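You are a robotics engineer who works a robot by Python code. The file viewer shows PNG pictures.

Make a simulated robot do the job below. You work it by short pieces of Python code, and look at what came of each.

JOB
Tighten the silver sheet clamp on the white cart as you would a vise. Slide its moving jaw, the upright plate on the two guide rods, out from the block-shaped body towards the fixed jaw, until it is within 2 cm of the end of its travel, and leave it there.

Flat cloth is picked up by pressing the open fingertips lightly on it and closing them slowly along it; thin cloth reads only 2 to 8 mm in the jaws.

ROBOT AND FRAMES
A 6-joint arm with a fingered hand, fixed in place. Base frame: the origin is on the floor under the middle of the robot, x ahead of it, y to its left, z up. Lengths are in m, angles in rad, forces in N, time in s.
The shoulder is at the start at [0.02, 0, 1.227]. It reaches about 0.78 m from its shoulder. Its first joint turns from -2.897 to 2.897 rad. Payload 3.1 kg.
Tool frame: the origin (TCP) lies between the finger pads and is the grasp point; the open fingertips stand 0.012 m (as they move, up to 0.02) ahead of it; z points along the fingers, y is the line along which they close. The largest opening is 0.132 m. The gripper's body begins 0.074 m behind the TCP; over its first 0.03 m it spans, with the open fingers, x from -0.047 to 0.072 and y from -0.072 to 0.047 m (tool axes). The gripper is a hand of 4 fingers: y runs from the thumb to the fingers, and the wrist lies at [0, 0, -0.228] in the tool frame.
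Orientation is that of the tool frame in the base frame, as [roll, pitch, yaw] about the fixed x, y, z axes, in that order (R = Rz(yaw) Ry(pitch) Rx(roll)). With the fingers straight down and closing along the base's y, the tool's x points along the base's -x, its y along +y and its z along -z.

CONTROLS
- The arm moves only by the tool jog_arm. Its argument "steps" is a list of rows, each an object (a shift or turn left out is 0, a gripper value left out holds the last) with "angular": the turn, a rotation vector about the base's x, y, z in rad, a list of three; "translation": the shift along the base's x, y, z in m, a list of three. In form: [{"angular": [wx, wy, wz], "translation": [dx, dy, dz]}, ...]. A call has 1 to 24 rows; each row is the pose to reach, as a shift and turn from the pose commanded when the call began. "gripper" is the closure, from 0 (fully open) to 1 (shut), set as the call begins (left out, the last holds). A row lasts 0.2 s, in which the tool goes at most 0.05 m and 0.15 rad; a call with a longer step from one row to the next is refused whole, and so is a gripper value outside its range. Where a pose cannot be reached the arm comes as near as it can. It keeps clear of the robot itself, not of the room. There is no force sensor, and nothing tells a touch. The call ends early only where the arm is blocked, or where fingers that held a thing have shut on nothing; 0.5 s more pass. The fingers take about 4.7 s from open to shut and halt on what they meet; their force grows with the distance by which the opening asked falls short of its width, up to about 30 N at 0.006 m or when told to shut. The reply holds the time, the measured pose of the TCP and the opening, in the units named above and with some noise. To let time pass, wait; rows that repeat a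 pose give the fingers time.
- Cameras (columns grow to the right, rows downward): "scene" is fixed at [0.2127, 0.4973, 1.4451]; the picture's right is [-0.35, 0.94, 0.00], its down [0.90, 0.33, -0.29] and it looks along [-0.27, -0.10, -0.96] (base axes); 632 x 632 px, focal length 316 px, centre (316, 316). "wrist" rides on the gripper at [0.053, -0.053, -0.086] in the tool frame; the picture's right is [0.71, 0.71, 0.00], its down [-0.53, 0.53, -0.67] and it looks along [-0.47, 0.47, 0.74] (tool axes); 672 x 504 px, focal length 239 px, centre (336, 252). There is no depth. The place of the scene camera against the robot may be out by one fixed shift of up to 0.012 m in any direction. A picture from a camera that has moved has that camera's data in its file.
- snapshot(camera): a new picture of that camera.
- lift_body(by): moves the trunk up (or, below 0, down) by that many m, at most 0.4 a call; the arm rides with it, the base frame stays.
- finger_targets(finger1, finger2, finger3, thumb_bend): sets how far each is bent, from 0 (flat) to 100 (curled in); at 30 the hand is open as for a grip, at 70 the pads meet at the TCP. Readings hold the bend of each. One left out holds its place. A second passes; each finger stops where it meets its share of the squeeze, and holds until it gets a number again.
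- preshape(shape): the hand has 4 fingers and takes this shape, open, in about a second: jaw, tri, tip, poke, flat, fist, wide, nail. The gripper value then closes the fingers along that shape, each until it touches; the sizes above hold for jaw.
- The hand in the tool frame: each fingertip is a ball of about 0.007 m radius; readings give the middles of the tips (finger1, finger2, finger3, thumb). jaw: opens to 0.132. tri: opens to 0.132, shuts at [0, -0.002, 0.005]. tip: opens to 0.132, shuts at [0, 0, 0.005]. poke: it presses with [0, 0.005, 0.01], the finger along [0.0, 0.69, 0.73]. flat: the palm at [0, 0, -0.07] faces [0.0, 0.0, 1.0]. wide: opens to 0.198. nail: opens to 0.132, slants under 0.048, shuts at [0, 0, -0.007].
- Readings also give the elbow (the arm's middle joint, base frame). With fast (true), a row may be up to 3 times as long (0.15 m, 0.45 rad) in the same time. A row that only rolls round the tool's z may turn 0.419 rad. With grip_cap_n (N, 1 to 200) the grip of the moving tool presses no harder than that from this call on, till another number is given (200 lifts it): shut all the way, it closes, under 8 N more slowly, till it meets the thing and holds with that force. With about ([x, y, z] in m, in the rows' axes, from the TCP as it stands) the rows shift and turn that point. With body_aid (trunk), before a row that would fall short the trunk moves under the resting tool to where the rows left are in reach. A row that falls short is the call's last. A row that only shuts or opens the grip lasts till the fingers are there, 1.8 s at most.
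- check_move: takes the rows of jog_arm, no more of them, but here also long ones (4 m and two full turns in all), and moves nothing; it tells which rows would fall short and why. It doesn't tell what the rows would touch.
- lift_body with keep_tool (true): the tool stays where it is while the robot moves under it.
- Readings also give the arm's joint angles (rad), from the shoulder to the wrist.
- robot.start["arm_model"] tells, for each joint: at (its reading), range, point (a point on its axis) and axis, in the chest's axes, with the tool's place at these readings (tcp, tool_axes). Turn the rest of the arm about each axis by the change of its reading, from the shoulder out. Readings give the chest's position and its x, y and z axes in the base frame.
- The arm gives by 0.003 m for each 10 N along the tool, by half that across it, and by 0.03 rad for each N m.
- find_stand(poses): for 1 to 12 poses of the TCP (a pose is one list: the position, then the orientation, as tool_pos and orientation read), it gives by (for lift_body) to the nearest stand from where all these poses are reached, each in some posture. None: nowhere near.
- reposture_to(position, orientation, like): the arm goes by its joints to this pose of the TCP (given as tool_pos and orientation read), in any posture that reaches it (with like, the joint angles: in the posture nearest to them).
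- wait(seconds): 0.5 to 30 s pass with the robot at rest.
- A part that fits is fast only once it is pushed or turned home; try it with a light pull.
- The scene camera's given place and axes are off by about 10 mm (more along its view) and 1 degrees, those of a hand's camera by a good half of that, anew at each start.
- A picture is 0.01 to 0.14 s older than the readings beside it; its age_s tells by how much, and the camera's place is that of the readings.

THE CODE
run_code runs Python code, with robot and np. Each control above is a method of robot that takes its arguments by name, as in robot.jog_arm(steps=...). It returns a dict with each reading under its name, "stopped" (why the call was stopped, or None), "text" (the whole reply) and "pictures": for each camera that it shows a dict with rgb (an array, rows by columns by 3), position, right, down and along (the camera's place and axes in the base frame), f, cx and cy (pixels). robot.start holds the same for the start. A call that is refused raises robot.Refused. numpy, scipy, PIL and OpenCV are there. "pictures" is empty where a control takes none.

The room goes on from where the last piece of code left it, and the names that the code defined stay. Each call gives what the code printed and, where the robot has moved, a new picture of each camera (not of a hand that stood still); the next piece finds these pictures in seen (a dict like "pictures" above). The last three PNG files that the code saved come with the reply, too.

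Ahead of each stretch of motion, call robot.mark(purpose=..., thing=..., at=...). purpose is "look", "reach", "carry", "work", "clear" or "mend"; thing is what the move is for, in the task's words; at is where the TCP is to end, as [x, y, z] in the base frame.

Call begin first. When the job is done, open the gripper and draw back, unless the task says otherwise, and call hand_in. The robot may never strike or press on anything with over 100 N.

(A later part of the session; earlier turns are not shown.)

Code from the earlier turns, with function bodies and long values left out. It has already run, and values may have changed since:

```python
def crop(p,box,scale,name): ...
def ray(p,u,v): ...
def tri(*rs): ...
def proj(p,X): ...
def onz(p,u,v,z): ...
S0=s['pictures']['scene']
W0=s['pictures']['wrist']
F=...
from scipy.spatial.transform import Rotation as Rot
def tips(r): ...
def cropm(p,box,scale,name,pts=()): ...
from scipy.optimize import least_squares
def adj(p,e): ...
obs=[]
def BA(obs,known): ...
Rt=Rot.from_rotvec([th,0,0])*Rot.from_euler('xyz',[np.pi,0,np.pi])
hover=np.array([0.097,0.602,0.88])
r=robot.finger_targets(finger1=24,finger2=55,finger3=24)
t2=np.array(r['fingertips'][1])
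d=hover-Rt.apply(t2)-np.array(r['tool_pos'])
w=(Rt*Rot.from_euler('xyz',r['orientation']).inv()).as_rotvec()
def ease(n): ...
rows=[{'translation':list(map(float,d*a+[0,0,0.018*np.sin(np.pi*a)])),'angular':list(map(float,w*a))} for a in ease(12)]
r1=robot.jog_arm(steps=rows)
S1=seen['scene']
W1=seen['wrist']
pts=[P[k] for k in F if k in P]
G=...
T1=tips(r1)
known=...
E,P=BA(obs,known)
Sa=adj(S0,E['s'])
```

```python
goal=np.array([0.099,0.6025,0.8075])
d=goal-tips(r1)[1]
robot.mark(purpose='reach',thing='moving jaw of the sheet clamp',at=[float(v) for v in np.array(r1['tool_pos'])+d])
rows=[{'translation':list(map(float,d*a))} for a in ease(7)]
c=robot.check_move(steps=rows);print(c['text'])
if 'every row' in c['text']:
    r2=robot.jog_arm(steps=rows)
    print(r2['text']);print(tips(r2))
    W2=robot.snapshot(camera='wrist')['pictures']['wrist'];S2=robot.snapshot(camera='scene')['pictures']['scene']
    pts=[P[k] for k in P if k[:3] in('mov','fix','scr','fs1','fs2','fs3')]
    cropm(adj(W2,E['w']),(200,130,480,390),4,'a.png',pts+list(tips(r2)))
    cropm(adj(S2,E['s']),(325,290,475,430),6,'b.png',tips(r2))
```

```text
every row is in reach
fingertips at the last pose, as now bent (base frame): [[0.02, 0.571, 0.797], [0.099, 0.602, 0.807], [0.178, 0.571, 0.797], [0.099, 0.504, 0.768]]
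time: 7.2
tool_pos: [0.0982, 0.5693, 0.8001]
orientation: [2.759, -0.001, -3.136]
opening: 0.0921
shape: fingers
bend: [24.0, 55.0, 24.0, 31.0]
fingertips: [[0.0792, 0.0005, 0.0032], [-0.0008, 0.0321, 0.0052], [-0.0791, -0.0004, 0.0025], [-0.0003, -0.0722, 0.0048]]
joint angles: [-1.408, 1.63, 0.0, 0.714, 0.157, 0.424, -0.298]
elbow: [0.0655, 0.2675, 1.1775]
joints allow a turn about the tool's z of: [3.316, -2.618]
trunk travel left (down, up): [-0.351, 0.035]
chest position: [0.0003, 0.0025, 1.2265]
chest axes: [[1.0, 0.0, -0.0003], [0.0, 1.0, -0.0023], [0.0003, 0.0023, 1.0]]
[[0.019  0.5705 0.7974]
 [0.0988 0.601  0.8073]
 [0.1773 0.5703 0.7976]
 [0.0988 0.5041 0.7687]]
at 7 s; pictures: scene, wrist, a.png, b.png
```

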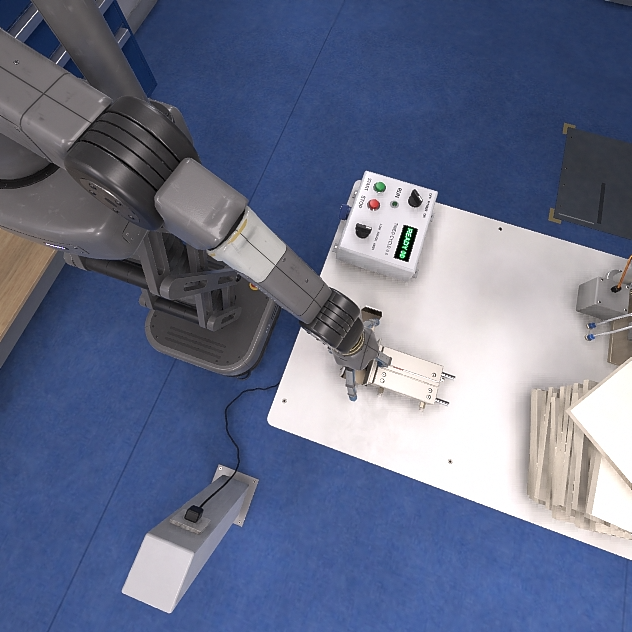

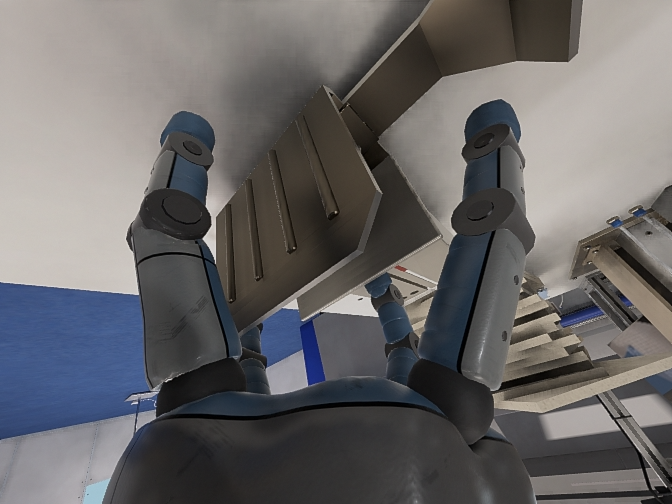

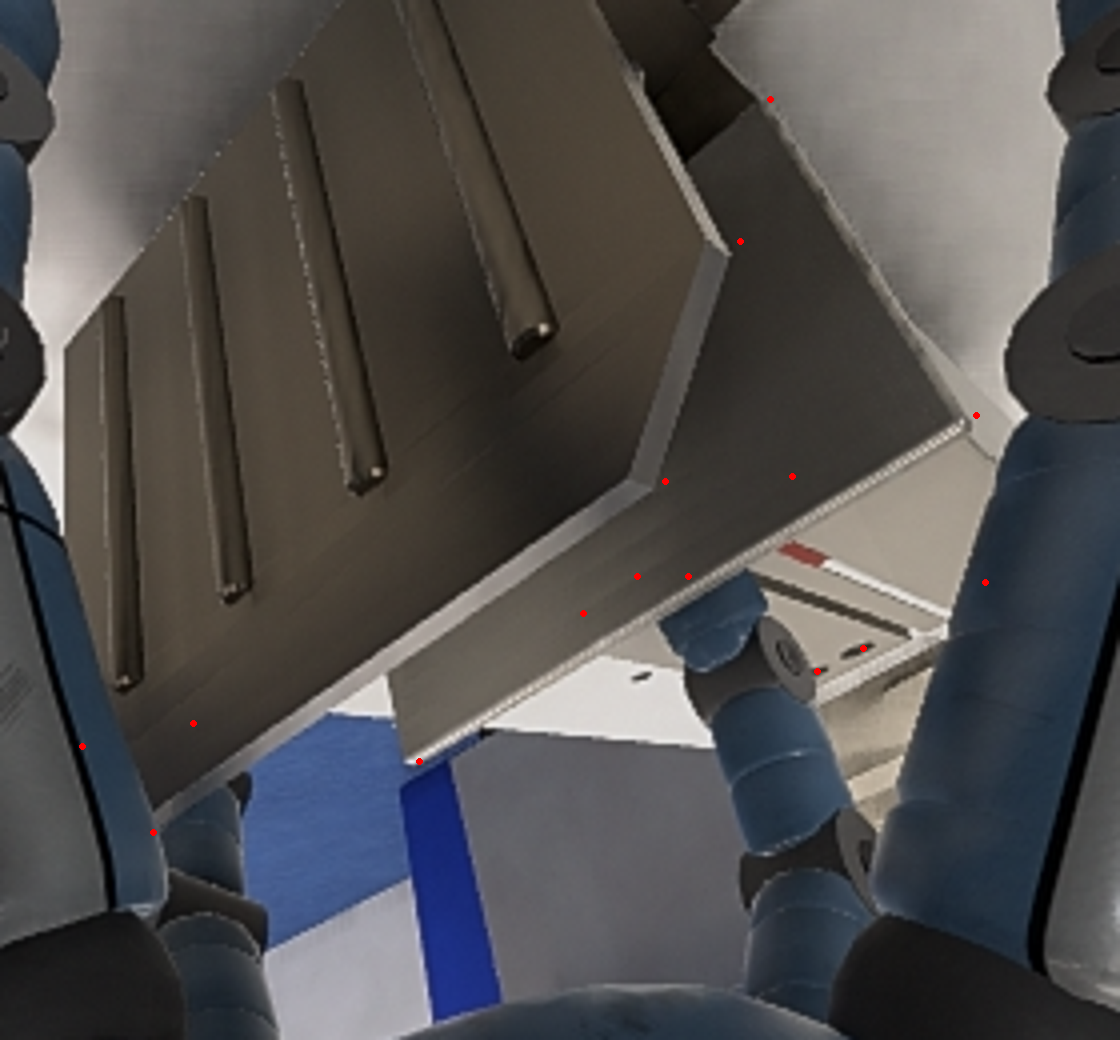

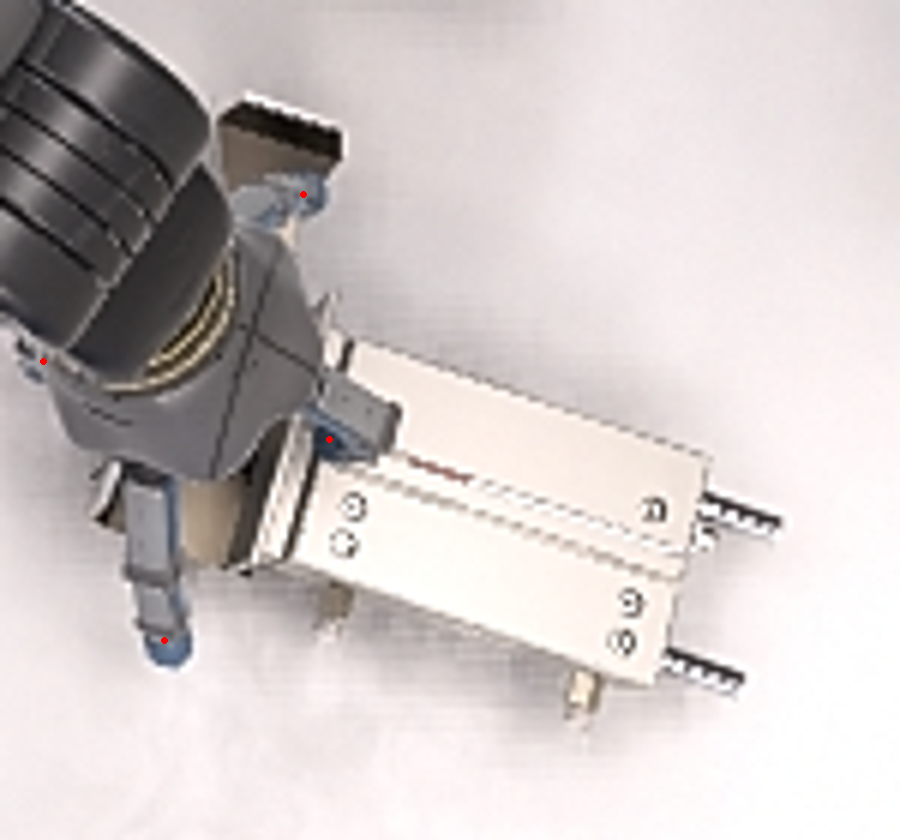

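```python
d=np.array([0,-0.046,0])
robot.mark(purpose='work',thing='moving jaw of the sheet clamp',at=[float(v) for v in np.array(r2['tool_pos'])+d])
r3=robot.jog_arm(steps=[{'translation':list(map(float,d*a))} for a in ease(12)])
print(r3['text']);print(tips(r3))
W3=robot.snapshot(camera='wrist')['pictures']['wrist'];S3=robot.snapshot(camera='scene')['pictures']['scene']
cropm(adj(W3,E['w']),(200,130,480,390),4,'a.png',pts+list(tips(r3)))
cropm(adj(S3,E['s']),(325,290,475,430),6,'b.png',tips(r3))
```

```text
time: 10.1
tool_pos: [0.0965, 0.5253, 0.8009]
orientation: [2.759, -0.001, -3.136]
opening: 0.0922
shape: fingers
bend: [24.0, 53.0, 24.0, 31.0]
fingertips: [[0.0792, 0.0005, 0.0032], [-0.0001, 0.0339, 0.0058], [-0.0791, -0.0004, 0.0025], [-0.0003, -0.0722, 0.0048]]
joint angles: [-1.393, 1.445, 0.0, 1.155, 0.408, 0.176, -0.571]
elbow: [0.0696, 0.2728, 1.2287]
joints allow a turn about the tool's z of: [3.491, -2.443]
trunk travel left (down, up): [-0.351, 0.035]
chest position: [0.0003, 0.0027, 1.2265]
chest axes: [[1.0, 0.0, -0.0003], [0.0, 1.0, -0.0025], [0.0003, 0.0025, 1.0]]
[[0.0173 0.5265 0.7982]
 [0.0964 0.5589 0.8082]
 [0.1756 0.5263 0.7984]
 [0.0971 0.4601 0.7695]]
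at 10 s; pictures: scene, wrist, a.png, b.png
```

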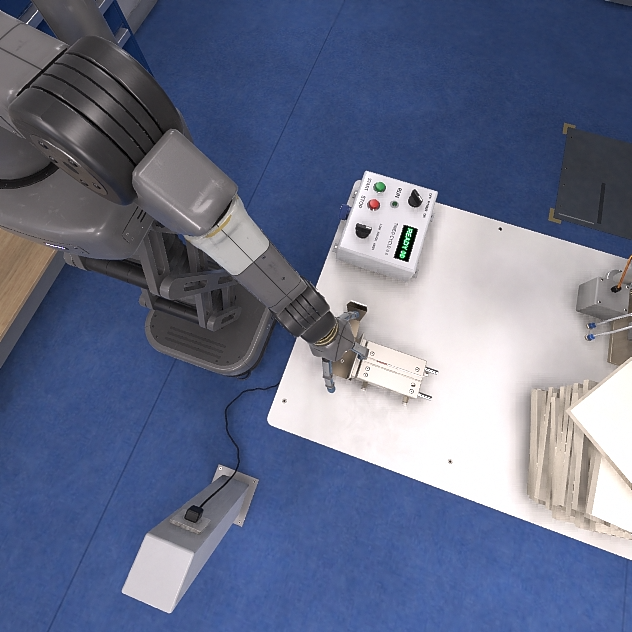

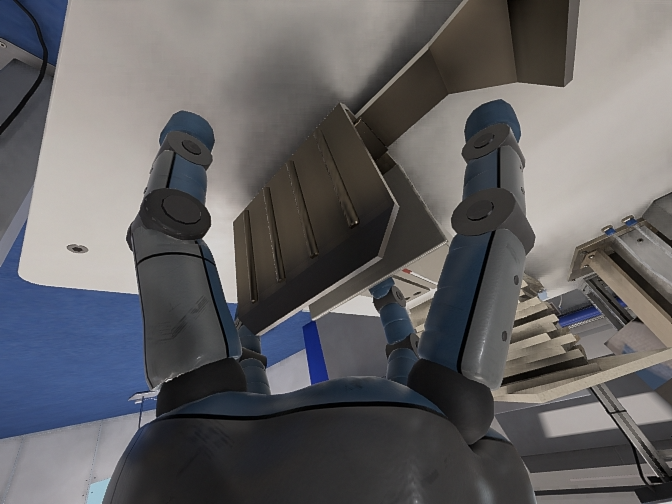

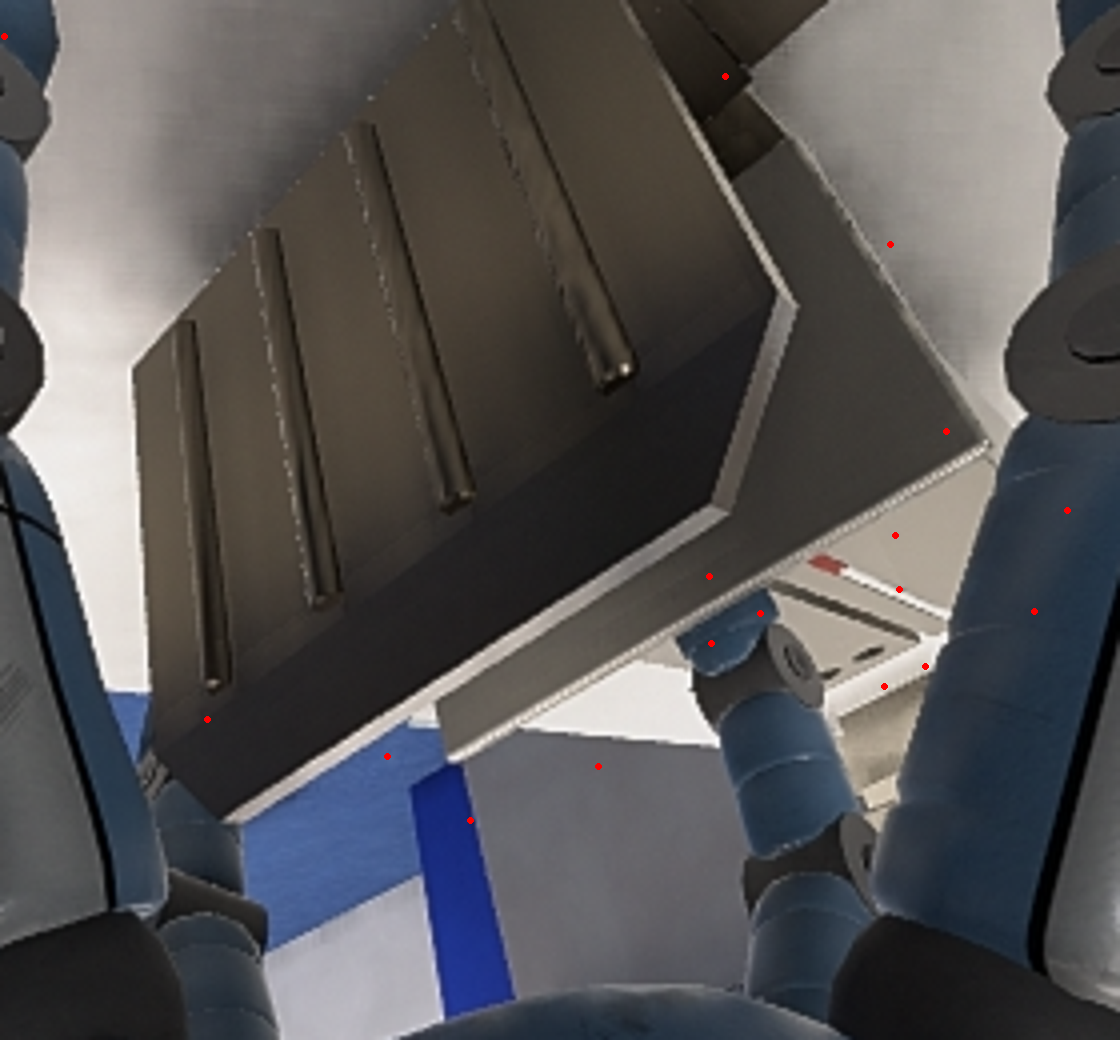

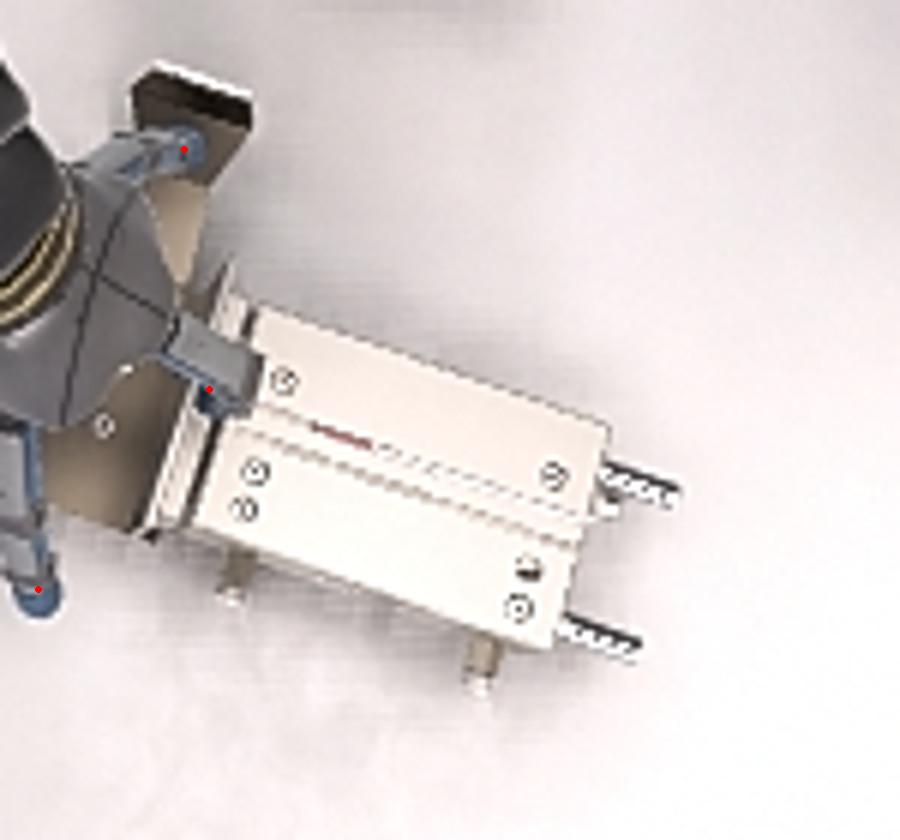

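```python
H2={'mov top -x':(968,425),'mov top +x':(407,764),'scr2':(856,651),'scr3':(812,672),'red':(803,553),'fix top -x':(641,483),'fix cham -x':(718,243),'mov bot -x':(758,100),'hole3':(641,676)}
for k,a in H2.items(): obs.append((k,'w',W2,(200+a[0]/4,130+a[1]/4),1.))
obs.append(('fix bot -x','w',W2,(324,84),1.))
import io,contextlib
with contextlib.redirect_stdout(io.StringIO()): E,P=BA(obs,known)
for k in P:
    if k[:3] in('mov','fix'):print(k,P[k])
C0=np.array([0.099,0.63,0.78])
def place(x,k):
    p=P[k]+([0,-x[6],0] if k.startswith('mov') else 0)
    return C0+x[:3]+Rot.from_rotvec(x[3:6]).apply(p-C0)
def fitpose(ob):
    f=lambda x:np.concatenate([proj(adj(p,E[c]),place(x,k))-uv for k,c,p,uv in ob])
    so=least_squares(f,np.array([0,-.02,0,0,0,0,0.]),loss='soft_l1',x_scale=.01)
    print('shift',so.x[:3],'turn deg',np.degrees(so.x[3:6]),'jaw out',round(so.x[6],4),'rms',np.sqrt(np.mean(so.fun**2)));return so.x
ob=[(k,'w',W3,(200+a[0]/4,130+a[1]/4)) for k,a in {'mov top -x':(988,446),'mov top +x':(449,760),'scr2':(868,653),'scr3':(828,673),'red':(826,564),'fix top -x':(720,510),'fix cham -x':(789,297),'mov bot -x':(788,137),'fix top +x':(228,823)}.items()]
ob+=[(k,'s',S3,(325+a[0]/6,290+a[1]/6)) for k,a in {'fs1':(283,381),'fs2':(256,471),'fs3':(245,509),'scr1':(554,476),'scr2':(529,569),'scr3':(519,608)}.items()]
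x3=fitpose(ob)
for k in P:
    if k[:3] in('mov','fix'):print(k,place(x3,k))
crop(S3,(0,150,300,400),4,'a.png');crop(W0,(0,0,320,160),4,'b.png')
for dth in (12,14,16,18):
    print(dth,robot.check_move(steps=[{'translation':[0.002,0.001,0],'angular':[-float(np.radians(dth)),0,0]}],about=list(map(float,tips(r3)[1]-r3['tool_pos'])))['text'])
```

```text
fix bot -x [0.0563 0.5345 0.7567]
fix cham +x [0.1459 0.5355 0.8179]
fix cham -x [0.0559 0.5367 0.8178]
fix top +x [0.1327 0.536  0.8321]
fix top -x [0.0678 0.5365 0.8306]
mov bot -x [0.0554 0.5856 0.7588]
mov top +x [0.1457 0.5859 0.8171]
mov top -x [0.0544 0.5868 0.8155]
shift [-0.0004 -0.035   0.0003] turn deg [ 0.2647  0.1653 -0.4556] jaw out 0.0017 rms 0.5092206135356948
fix bot -x [0.0551 0.4999 0.7567]
fix cham +x [0.1449 0.5    0.8177]
fix cham -x [0.0549 0.5019 0.8178]
fix top +x [0.1317 0.5005 0.8319]
fix top -x [0.0668 0.5015 0.8305]
mov bot -x [0.0545 0.5494 0.759 ]
mov top +x [0.145  0.5487 0.8171]
mov top -x [0.0537 0.5504 0.8157]
12 every row is in reach
fingertips at the last pose, as now bent (base frame): [[0.022, 0.525, 0.804], [0.101, 0.559, 0.807], [0.18, 0.525, 0.804], [0.101, 0.453, 0.789]]
14 every row is in reach
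fingertips at the last pose, as now bent (base frame): [[0.022, 0.525, 0.805], [0.101, 0.559, 0.807], [0.18, 0.525, 0.805], [0.101, 0.453, 0.793]]
16 every row is in reach
fingertips at the last pose, as now bent (base frame): [[0.022, 0.525, 0.807], [0.101, 0.559, 0.807], [0.18, 0.525, 0.806], [0.101, 0.452, 0.797]]
18 every row is in reach
fingertips at the last pose, as now bent (base frame): [[0.022, 0.525, 0.808], [0.101, 0.559, 0.807], [0.18, 0.525, 0.808], [0.101, 0.452, 0.801]]
at 10 s; pictures: scene, wrist, a.png, b.png
```

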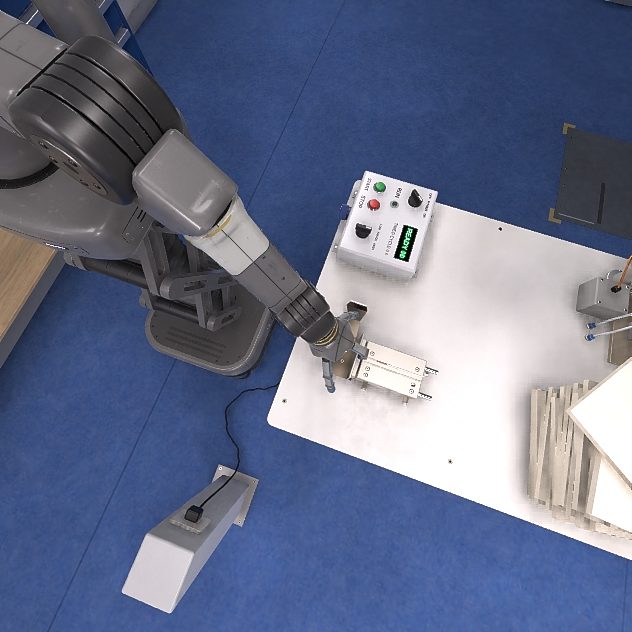

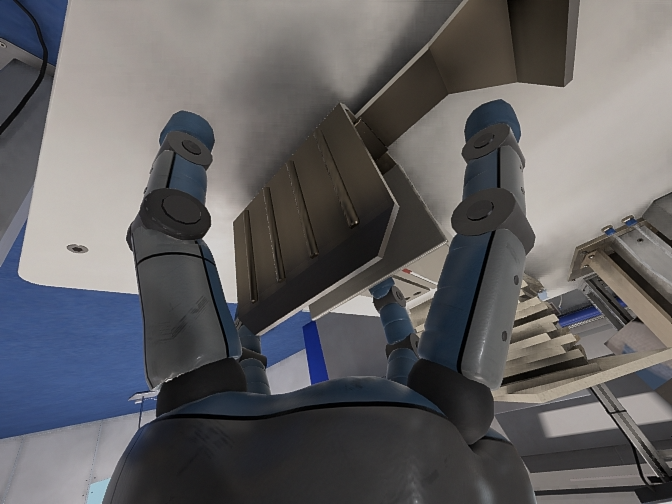

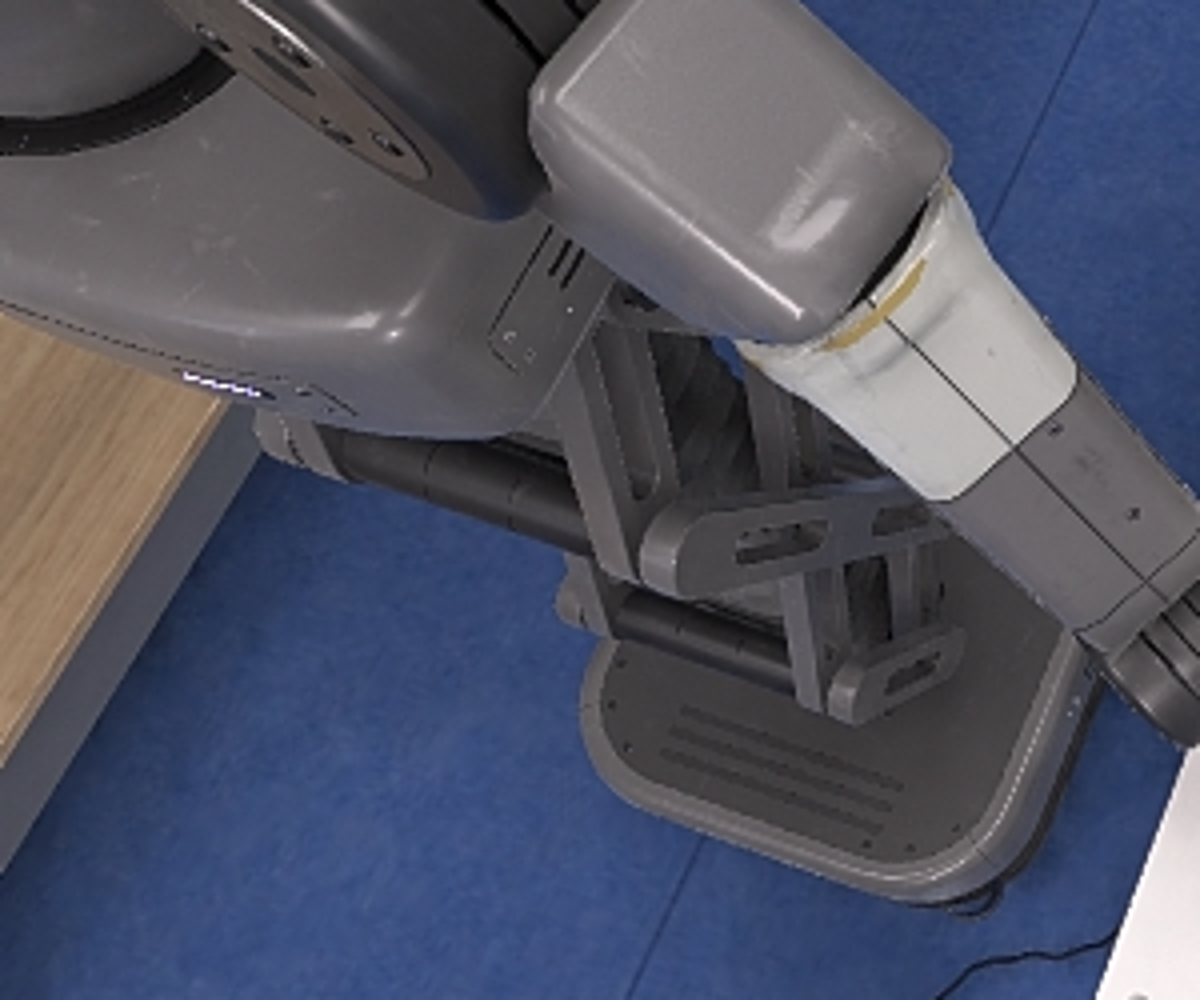

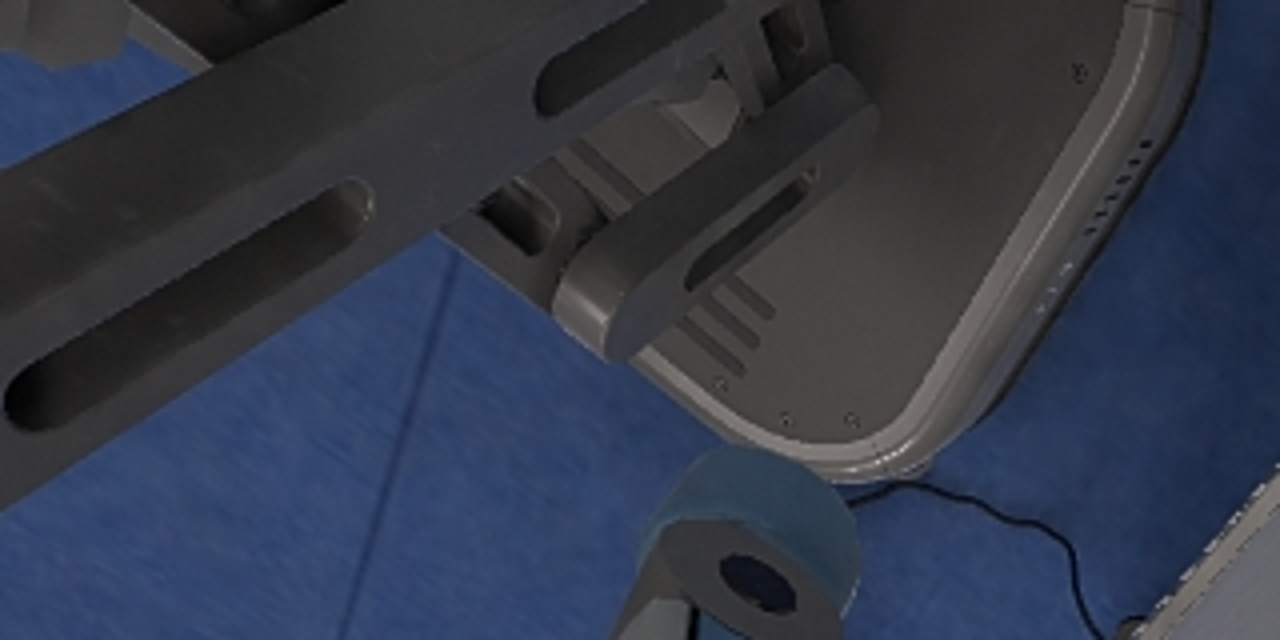

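```python
ab=list(map(float,tips(r3)[1]-r3['tool_pos']))
w=np.array([-np.radians(18),0,0]);d=np.array([0,0.002,0])
rows=[{'translation':list(map(float,d*min(1,3*a))),'angular':list(map(float,w*a))} for a in ease(8)]
c=robot.check_move(steps=rows,about=ab);print(c['text'])
if 'every row' in c['text']:
    robot.mark(purpose='mend',thing='sheet clamp: thumb behind the fixed jaw',at=[float(v) for v in tips(r3)[1]+d-Rot.from_rotvec(w).apply(ab)])
    r4=robot.jog_arm(steps=rows,about=ab)
    print(r4['text']);print(tips(r4))
    W4=robot.snapshot(camera='wrist')['pictures']['wrist'];S4=robot.snapshot(camera='scene')['pictures']['scene']
    keys=[k for k in P if k[:3] in('mov','fix','scr','fs1','fs2','fs3')]
    cropm(adj(W4,E['w']),(200,130,480,390),4,'a.png',[place(x3,k) for k in keys]+list(tips(r4)))
    cropm(adj(S4,E['s']),(305,290,455,430),6,'b.png',[place(x3,k) for k in keys])
```

```text
every row is in reach
fingertips at the last pose, as now bent (base frame): [[0.02, 0.526, 0.808], [0.099, 0.56, 0.807], [0.178, 0.526, 0.808], [0.099, 0.453, 0.801]]
time: 12.9
tool_pos: [0.0989, 0.5254, 0.8095]
orientation: [3.069, 0.0, -3.138]
opening: 0.0922
shape: fingers
bend: [24.0, 55.0, 24.0, 31.0]
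fingertips: [[0.0792, 0.0005, 0.0032], [-0.001, 0.0319, 0.0054], [-0.0791, -0.0004, 0.0025], [-0.0003, -0.0722, 0.0048]]
joint angles: [-1.417, 1.7, 0.0, 0.447, 0.014, 0.922, -0.164]
elbow: [0.0641, 0.2657, 1.16]
joints allow a turn about the tool's z of: [3.142, -2.793]
trunk travel left (down, up): [-0.351, 0.035]
chest position: [0.0003, 0.0025, 1.2265]
chest axes: [[1.0, 0.0, -0.0003], [0.0, 1.0, -0.0023], [0.0003, 0.0023, 1.0]]
[[0.0197 0.5258 0.8063]
 [0.0998 0.5576 0.8064]
 [0.178  0.5255 0.807 ]
 [0.0995 0.4537 0.7995]]
at 13 s; pictures: scene, wrist, a.png, b.png
```

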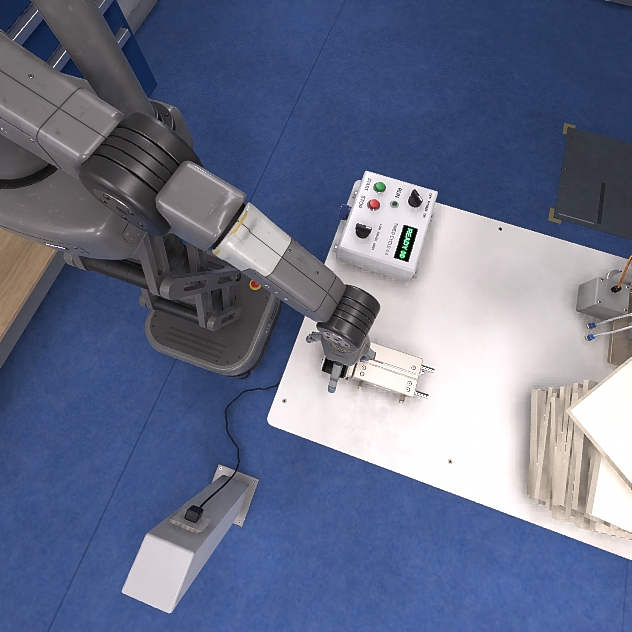

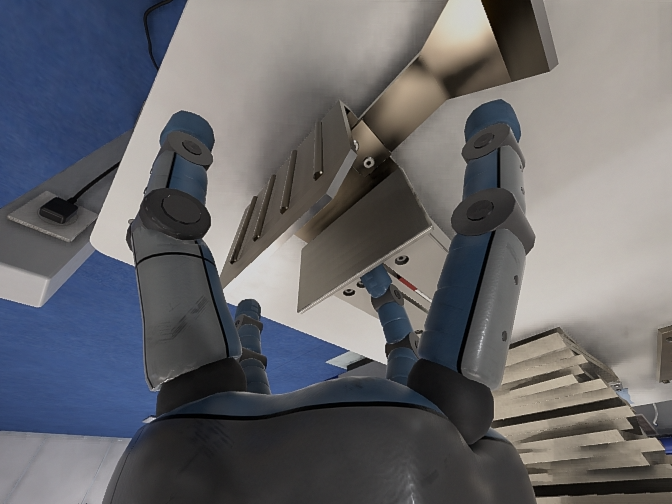

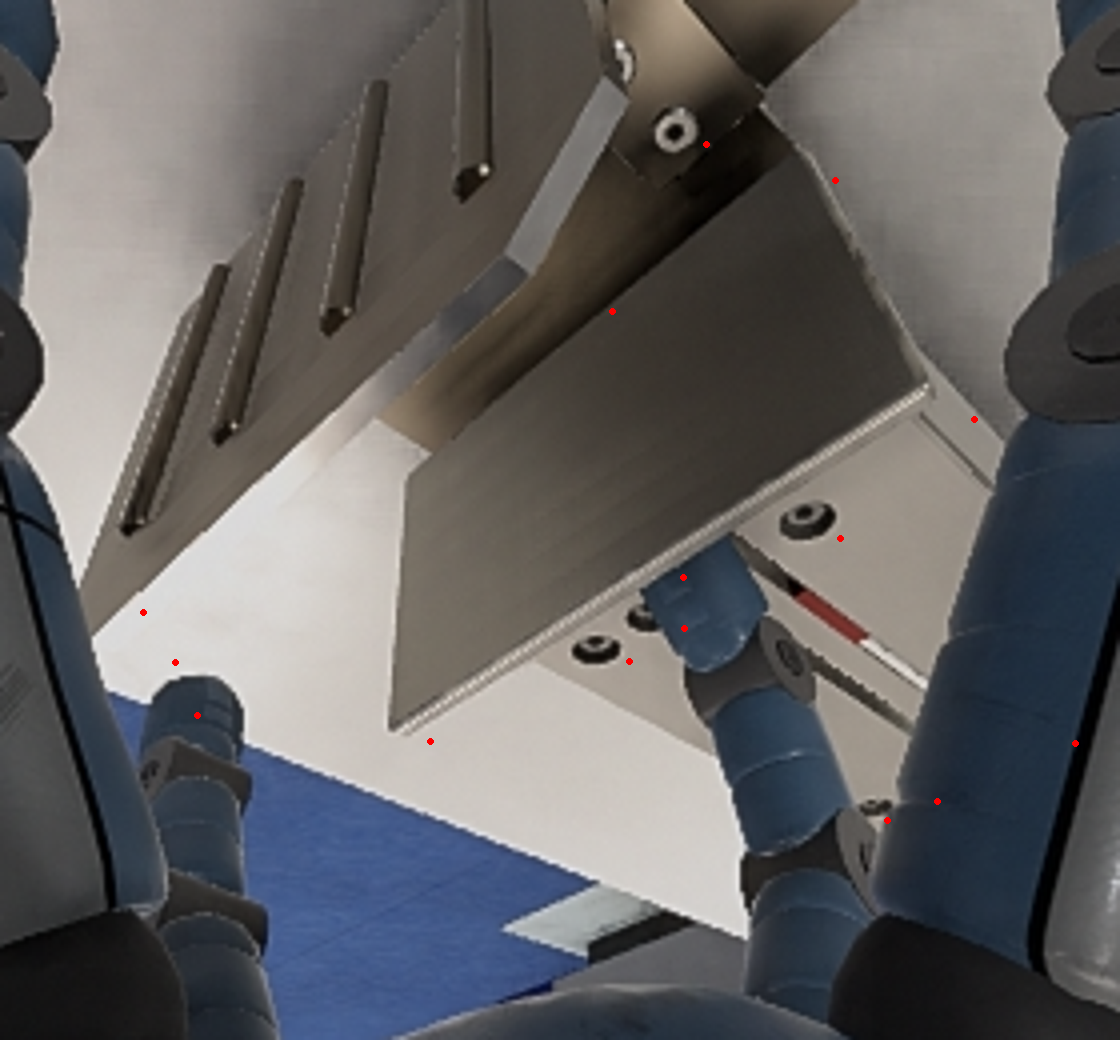

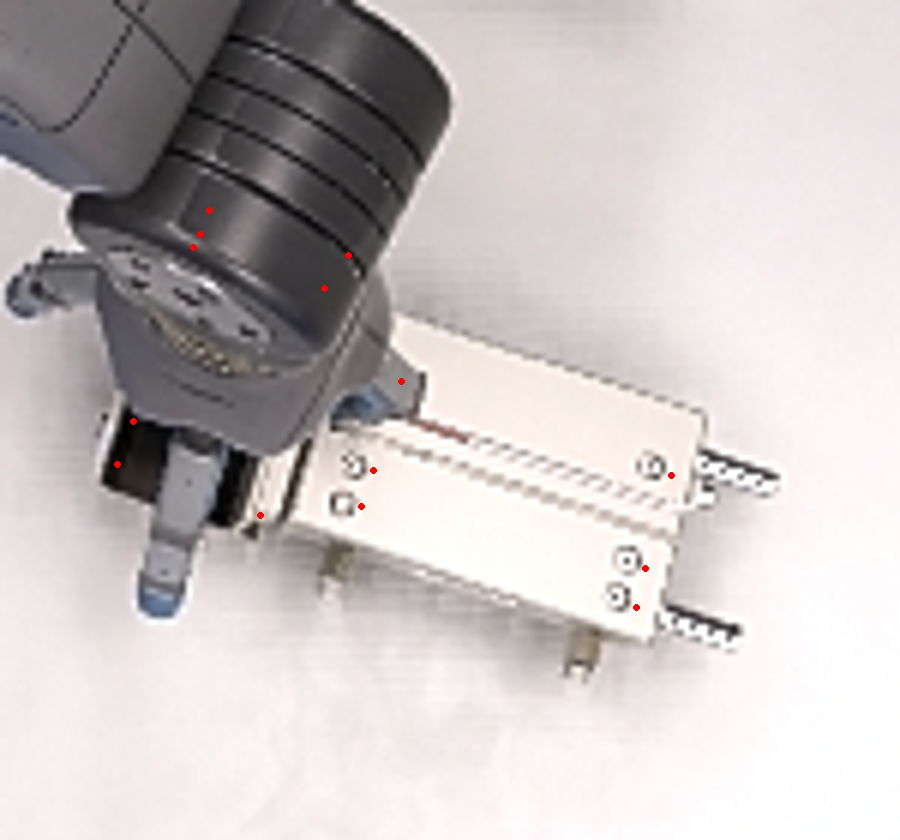

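```python
robot.mark(purpose='work',thing='moving jaw of the sheet clamp',at=[float(v) for v in r4['tool_pos']])
r5=robot.finger_targets(finger2=61,thumb_bend=70)
print(r5['text']);print(tips(r5))
W5=robot.snapshot(camera='wrist')['pictures']['wrist'];S5=robot.snapshot(camera='scene')['pictures']['scene']
cropm(adj(W5,E['w']),(200,130,480,390),4,'a.png',list(tips(r5)))
cropm(adj(S5,E['s']),(305,290,455,430),6,'b.png',[P[k] for k in keys])
```

```text
time: 14.1
tool_pos: [0.0982, 0.5251, 0.8098]
orientation: [3.071, 0.0, -3.138]
opening: 0.0645
shape: fingers
bend: [24.0, 64.0, 24.0, 68.0]
fingertips: [[0.0792, 0.0005, 0.0032], [-0.0001, 0.0177, 0.0041], [-0.0791, -0.0004, 0.0025], [-0.0003, -0.0086, 0.0047]]
joint angles: [-1.417, 1.703, 0.0, 0.449, 0.014, 0.92, -0.164]
elbow: [0.0641, 0.2657, 1.16]
trunk travel left (down, up): [-0.351, 0.035]
chest position: [0.0004, 0.0026, 1.2265]
chest axes: [[1.0, 0.0, -0.0004], [0.0, 1.0, -0.0024], [0.0004, 0.0024, 1.0]]
[[0.019  0.5255 0.8066]
 [0.0982 0.543  0.807 ]
 [0.1773 0.5252 0.8073]
 [0.0985 0.5169 0.8045]]
at 14 s; pictures: scene, wrist, a.png, b.png
```

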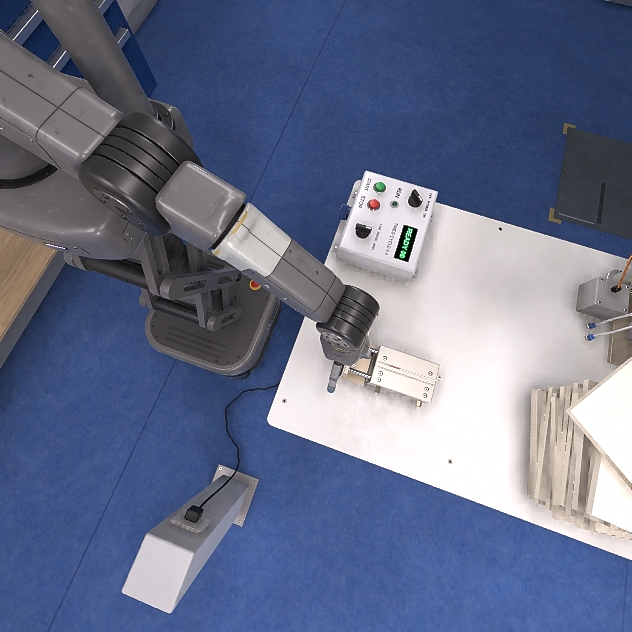

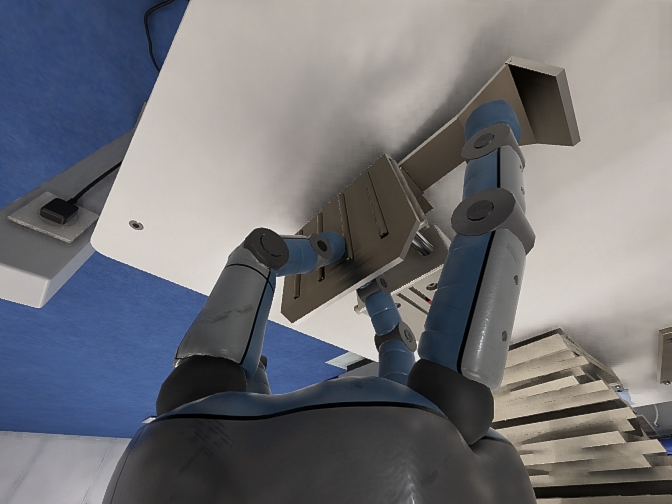

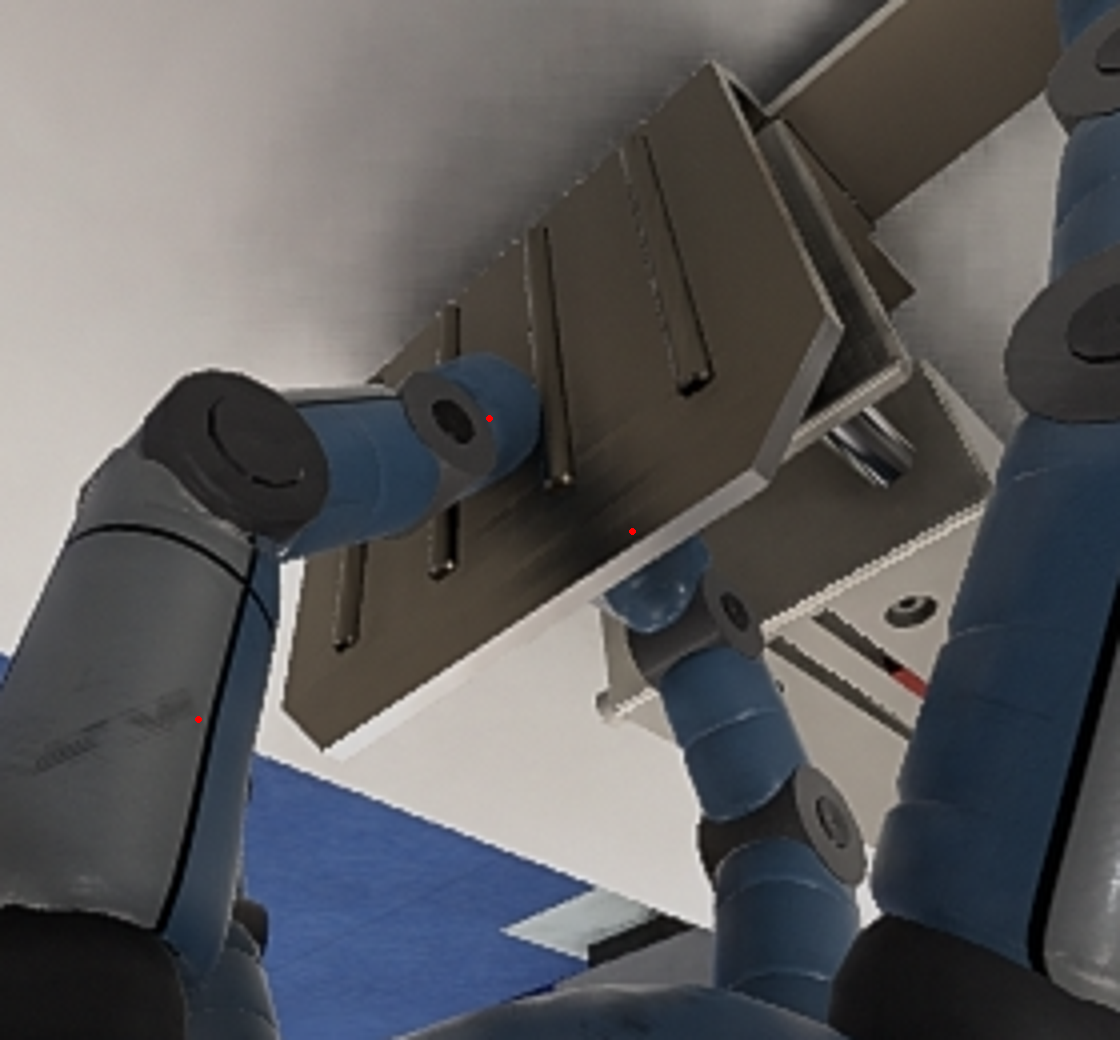

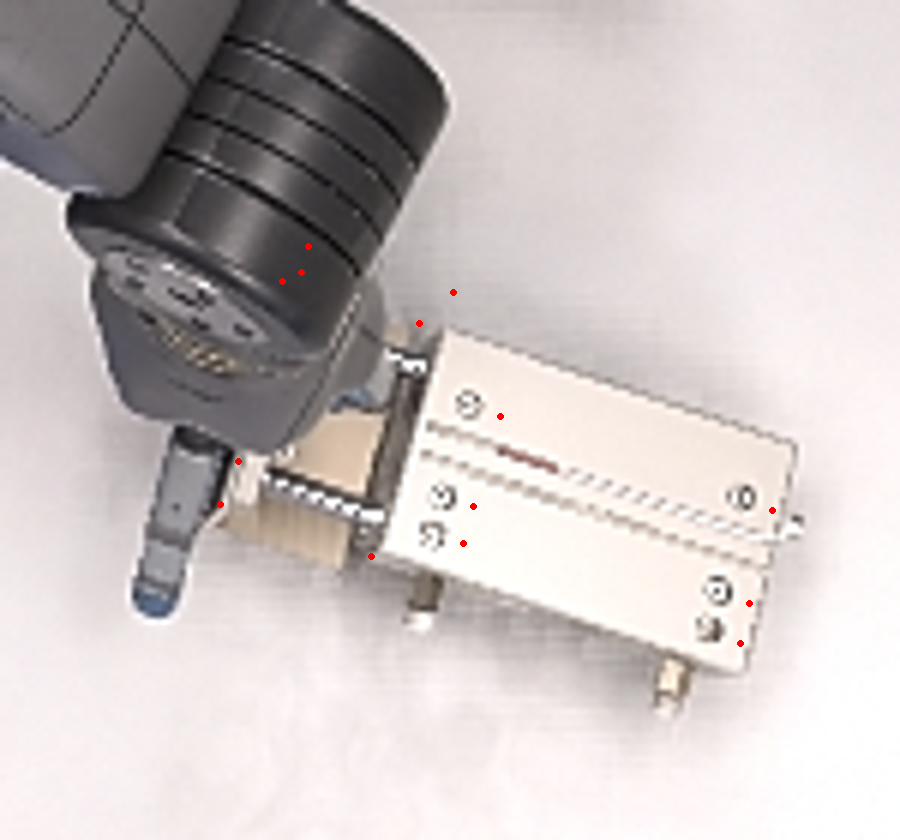

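```python
ob=[(k,'w',W5,(200+a[0]/4,130+a[1]/4)) for k,a in {'mov top -x':(905,360),'fix top -x':(760,475),'fix cham -x':(836,320),'fix top +x':(332,754),'fix cham +x':(283,707),'fix bot -x':(708,60),'fs1':(911,608)}.items()]
ob+=[(k,'s',S5,(305+a[0]/6,290+a[1]/6)) for k,a in {'fs1':(469,404),'fs2':(442,497),'fs3':(431,535),'scr1':(742,497),'scr2':(718,590),'scr3':(709,629)}.items()]
x5=fitpose(ob)
for k in keys:print(k,place(x5,k))
rows=[{'translation':[0,-0.04*a**3,0.12*a]} for a in map(float,ease(8))]
print(robot.check_move(steps=rows)['text'])
```

```text
shift [ 0.0009 -0.0123  0.0009] turn deg [-0.0293 -0.3745  0.7041] jaw out 0.0385 rms 0.5677876659504623
fix bot -x [0.0585 0.5217 0.7574]
fix cham +x [0.1477 0.5238 0.8192]
fix cham -x [0.0577 0.524  0.8184]
fix top +x [0.1344 0.5242 0.8333]
fix top -x [0.0694 0.5239 0.8313]
fs1 [0.0856 0.604  0.7946]
fs2 [0.1175 0.6042 0.7955]
fs3 [0.1302 0.6042 0.7961]
mov bot -x [0.0574 0.5343 0.7594]
mov top +x [0.1473 0.5358 0.8183]
mov top -x [0.056  0.5356 0.8161]
scr1 [0.0844 0.6982 0.7939]
scr2 [0.1167 0.6984 0.7952]
scr3 [0.1298 0.699  0.7949]
every row is in reach
fingertips at the last pose, as now bent (base frame): [[0.02, 0.486, 0.928], [0.099, 0.504, 0.929], [0.178, 0.486, 0.928], [0.099, 0.487, 0.933]]
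at 14 s; pictures: scene, wrist
```

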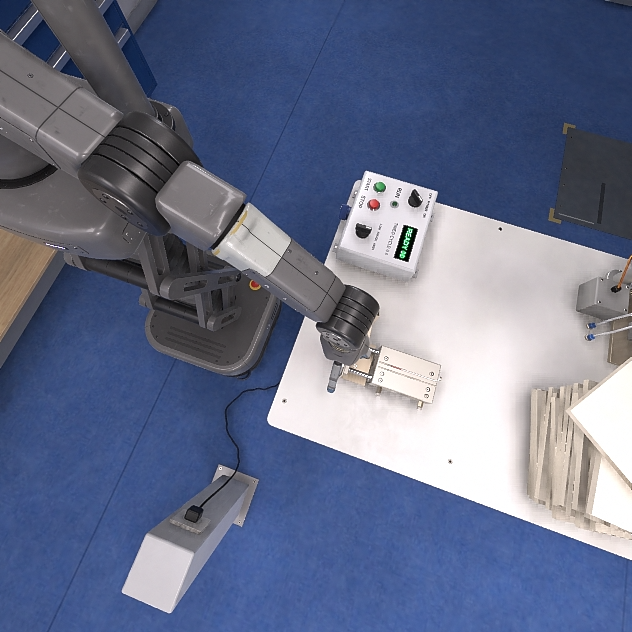

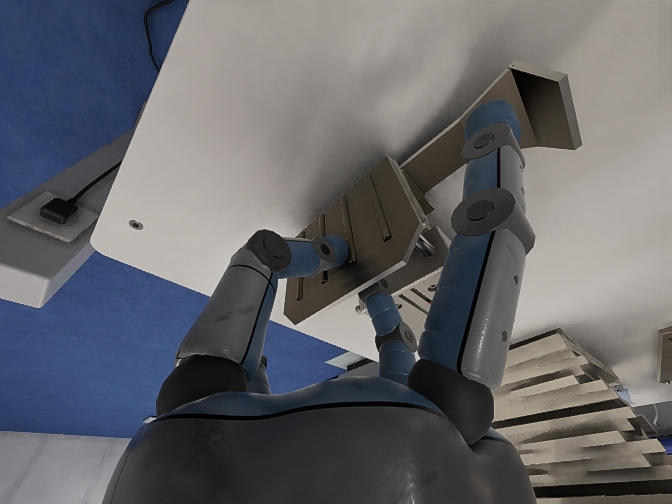

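```python
robot.mark(purpose='clear',thing='sheet clamp',at=[float(v) for v in np.array(r5['tool_pos'])+[0,-0.06,0.13]])
r6=robot.finger_targets(finger2=30,thumb_bend=30)
print(r6['text'])
if r6['bend'][1]<45 and r6['bend'][3]<45:
    r7=robot.jog_arm(steps=[{'translation':[0,-0.06*a**3,0.13*a]} for a in map(float,ease(8))],gripper=0)
    print(r7['text'])
    W7=robot.snapshot(camera='wrist')['pictures']['wrist'];S7=robot.snapshot(camera='scene')['pictures']['scene']
    cropm(adj(W7,E['w']),(230,100,480,350),5,'a.png',[place(x5,k) for k in keys])
    cropm(adj(S7,E['s']),(305,290,455,430),6,'b.png',[P[k] for k in keys if k[:2] in('fs','sc')])
```

```text
time: 15.6
tool_pos: [0.098, 0.5266, 0.8104]
orientation: [3.069, 0.0, -3.138]
opening: 0.0871
shape: fingers
bend: [24.0, 36.0, 24.0, 34.0]
fingertips: [[0.0792, 0.0005, 0.0032], [-0.0005, 0.0631, 0.0068], [-0.0791, -0.0004, 0.0025], [-0.0001, -0.0653, 0.0076]]
joint angles: [-1.417, 1.7, 0.0, 0.447, 0.014, 0.92, -0.164]
elbow: [0.0641, 0.2657, 1.16]
trunk travel left (down, up): [-0.351, 0.035]
chest position: [0.0003, 0.0025, 1.2265]
chest axes: [[1.0, 0.0, -0.0003], [0.0, 1.0, -0.0023], [0.0003, 0.0023, 1.0]]
time: 18.0
tool_pos: [0.0989, 0.4655, 0.9403]
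orientation: [3.068, -0.001, -3.139]
opening: 0.132
shape: jaw
bend: [30.0, 30.0, 30.0, 30.0]
fingertips: [[0.0732, -0.0009, 0.0054], [0.0004, 0.0728, 0.0063], [-0.0728, 0.0001, 0.0048], [-0.0002, -0.0726, 0.0055]]
joint angles: [-1.398, 0.991, 0.0, 1.422, 0.021, 0.654, -0.194]
elbow: [0.0596, 0.2432, 1.3512]
joints allow a turn about the tool's z of: [3.142, -2.793]
trunk travel left (down, up): [-0.351, 0.035]
chest position: [0.0003, 0.0023, 1.2265]
chest axes: [[1.0, 0.0, -0.0003], [0.0, 1.0, -0.0021], [0.0003, 0.0021, 1.0]]
at 18 s; pictures: scene, wrist, a.png, b.png
```

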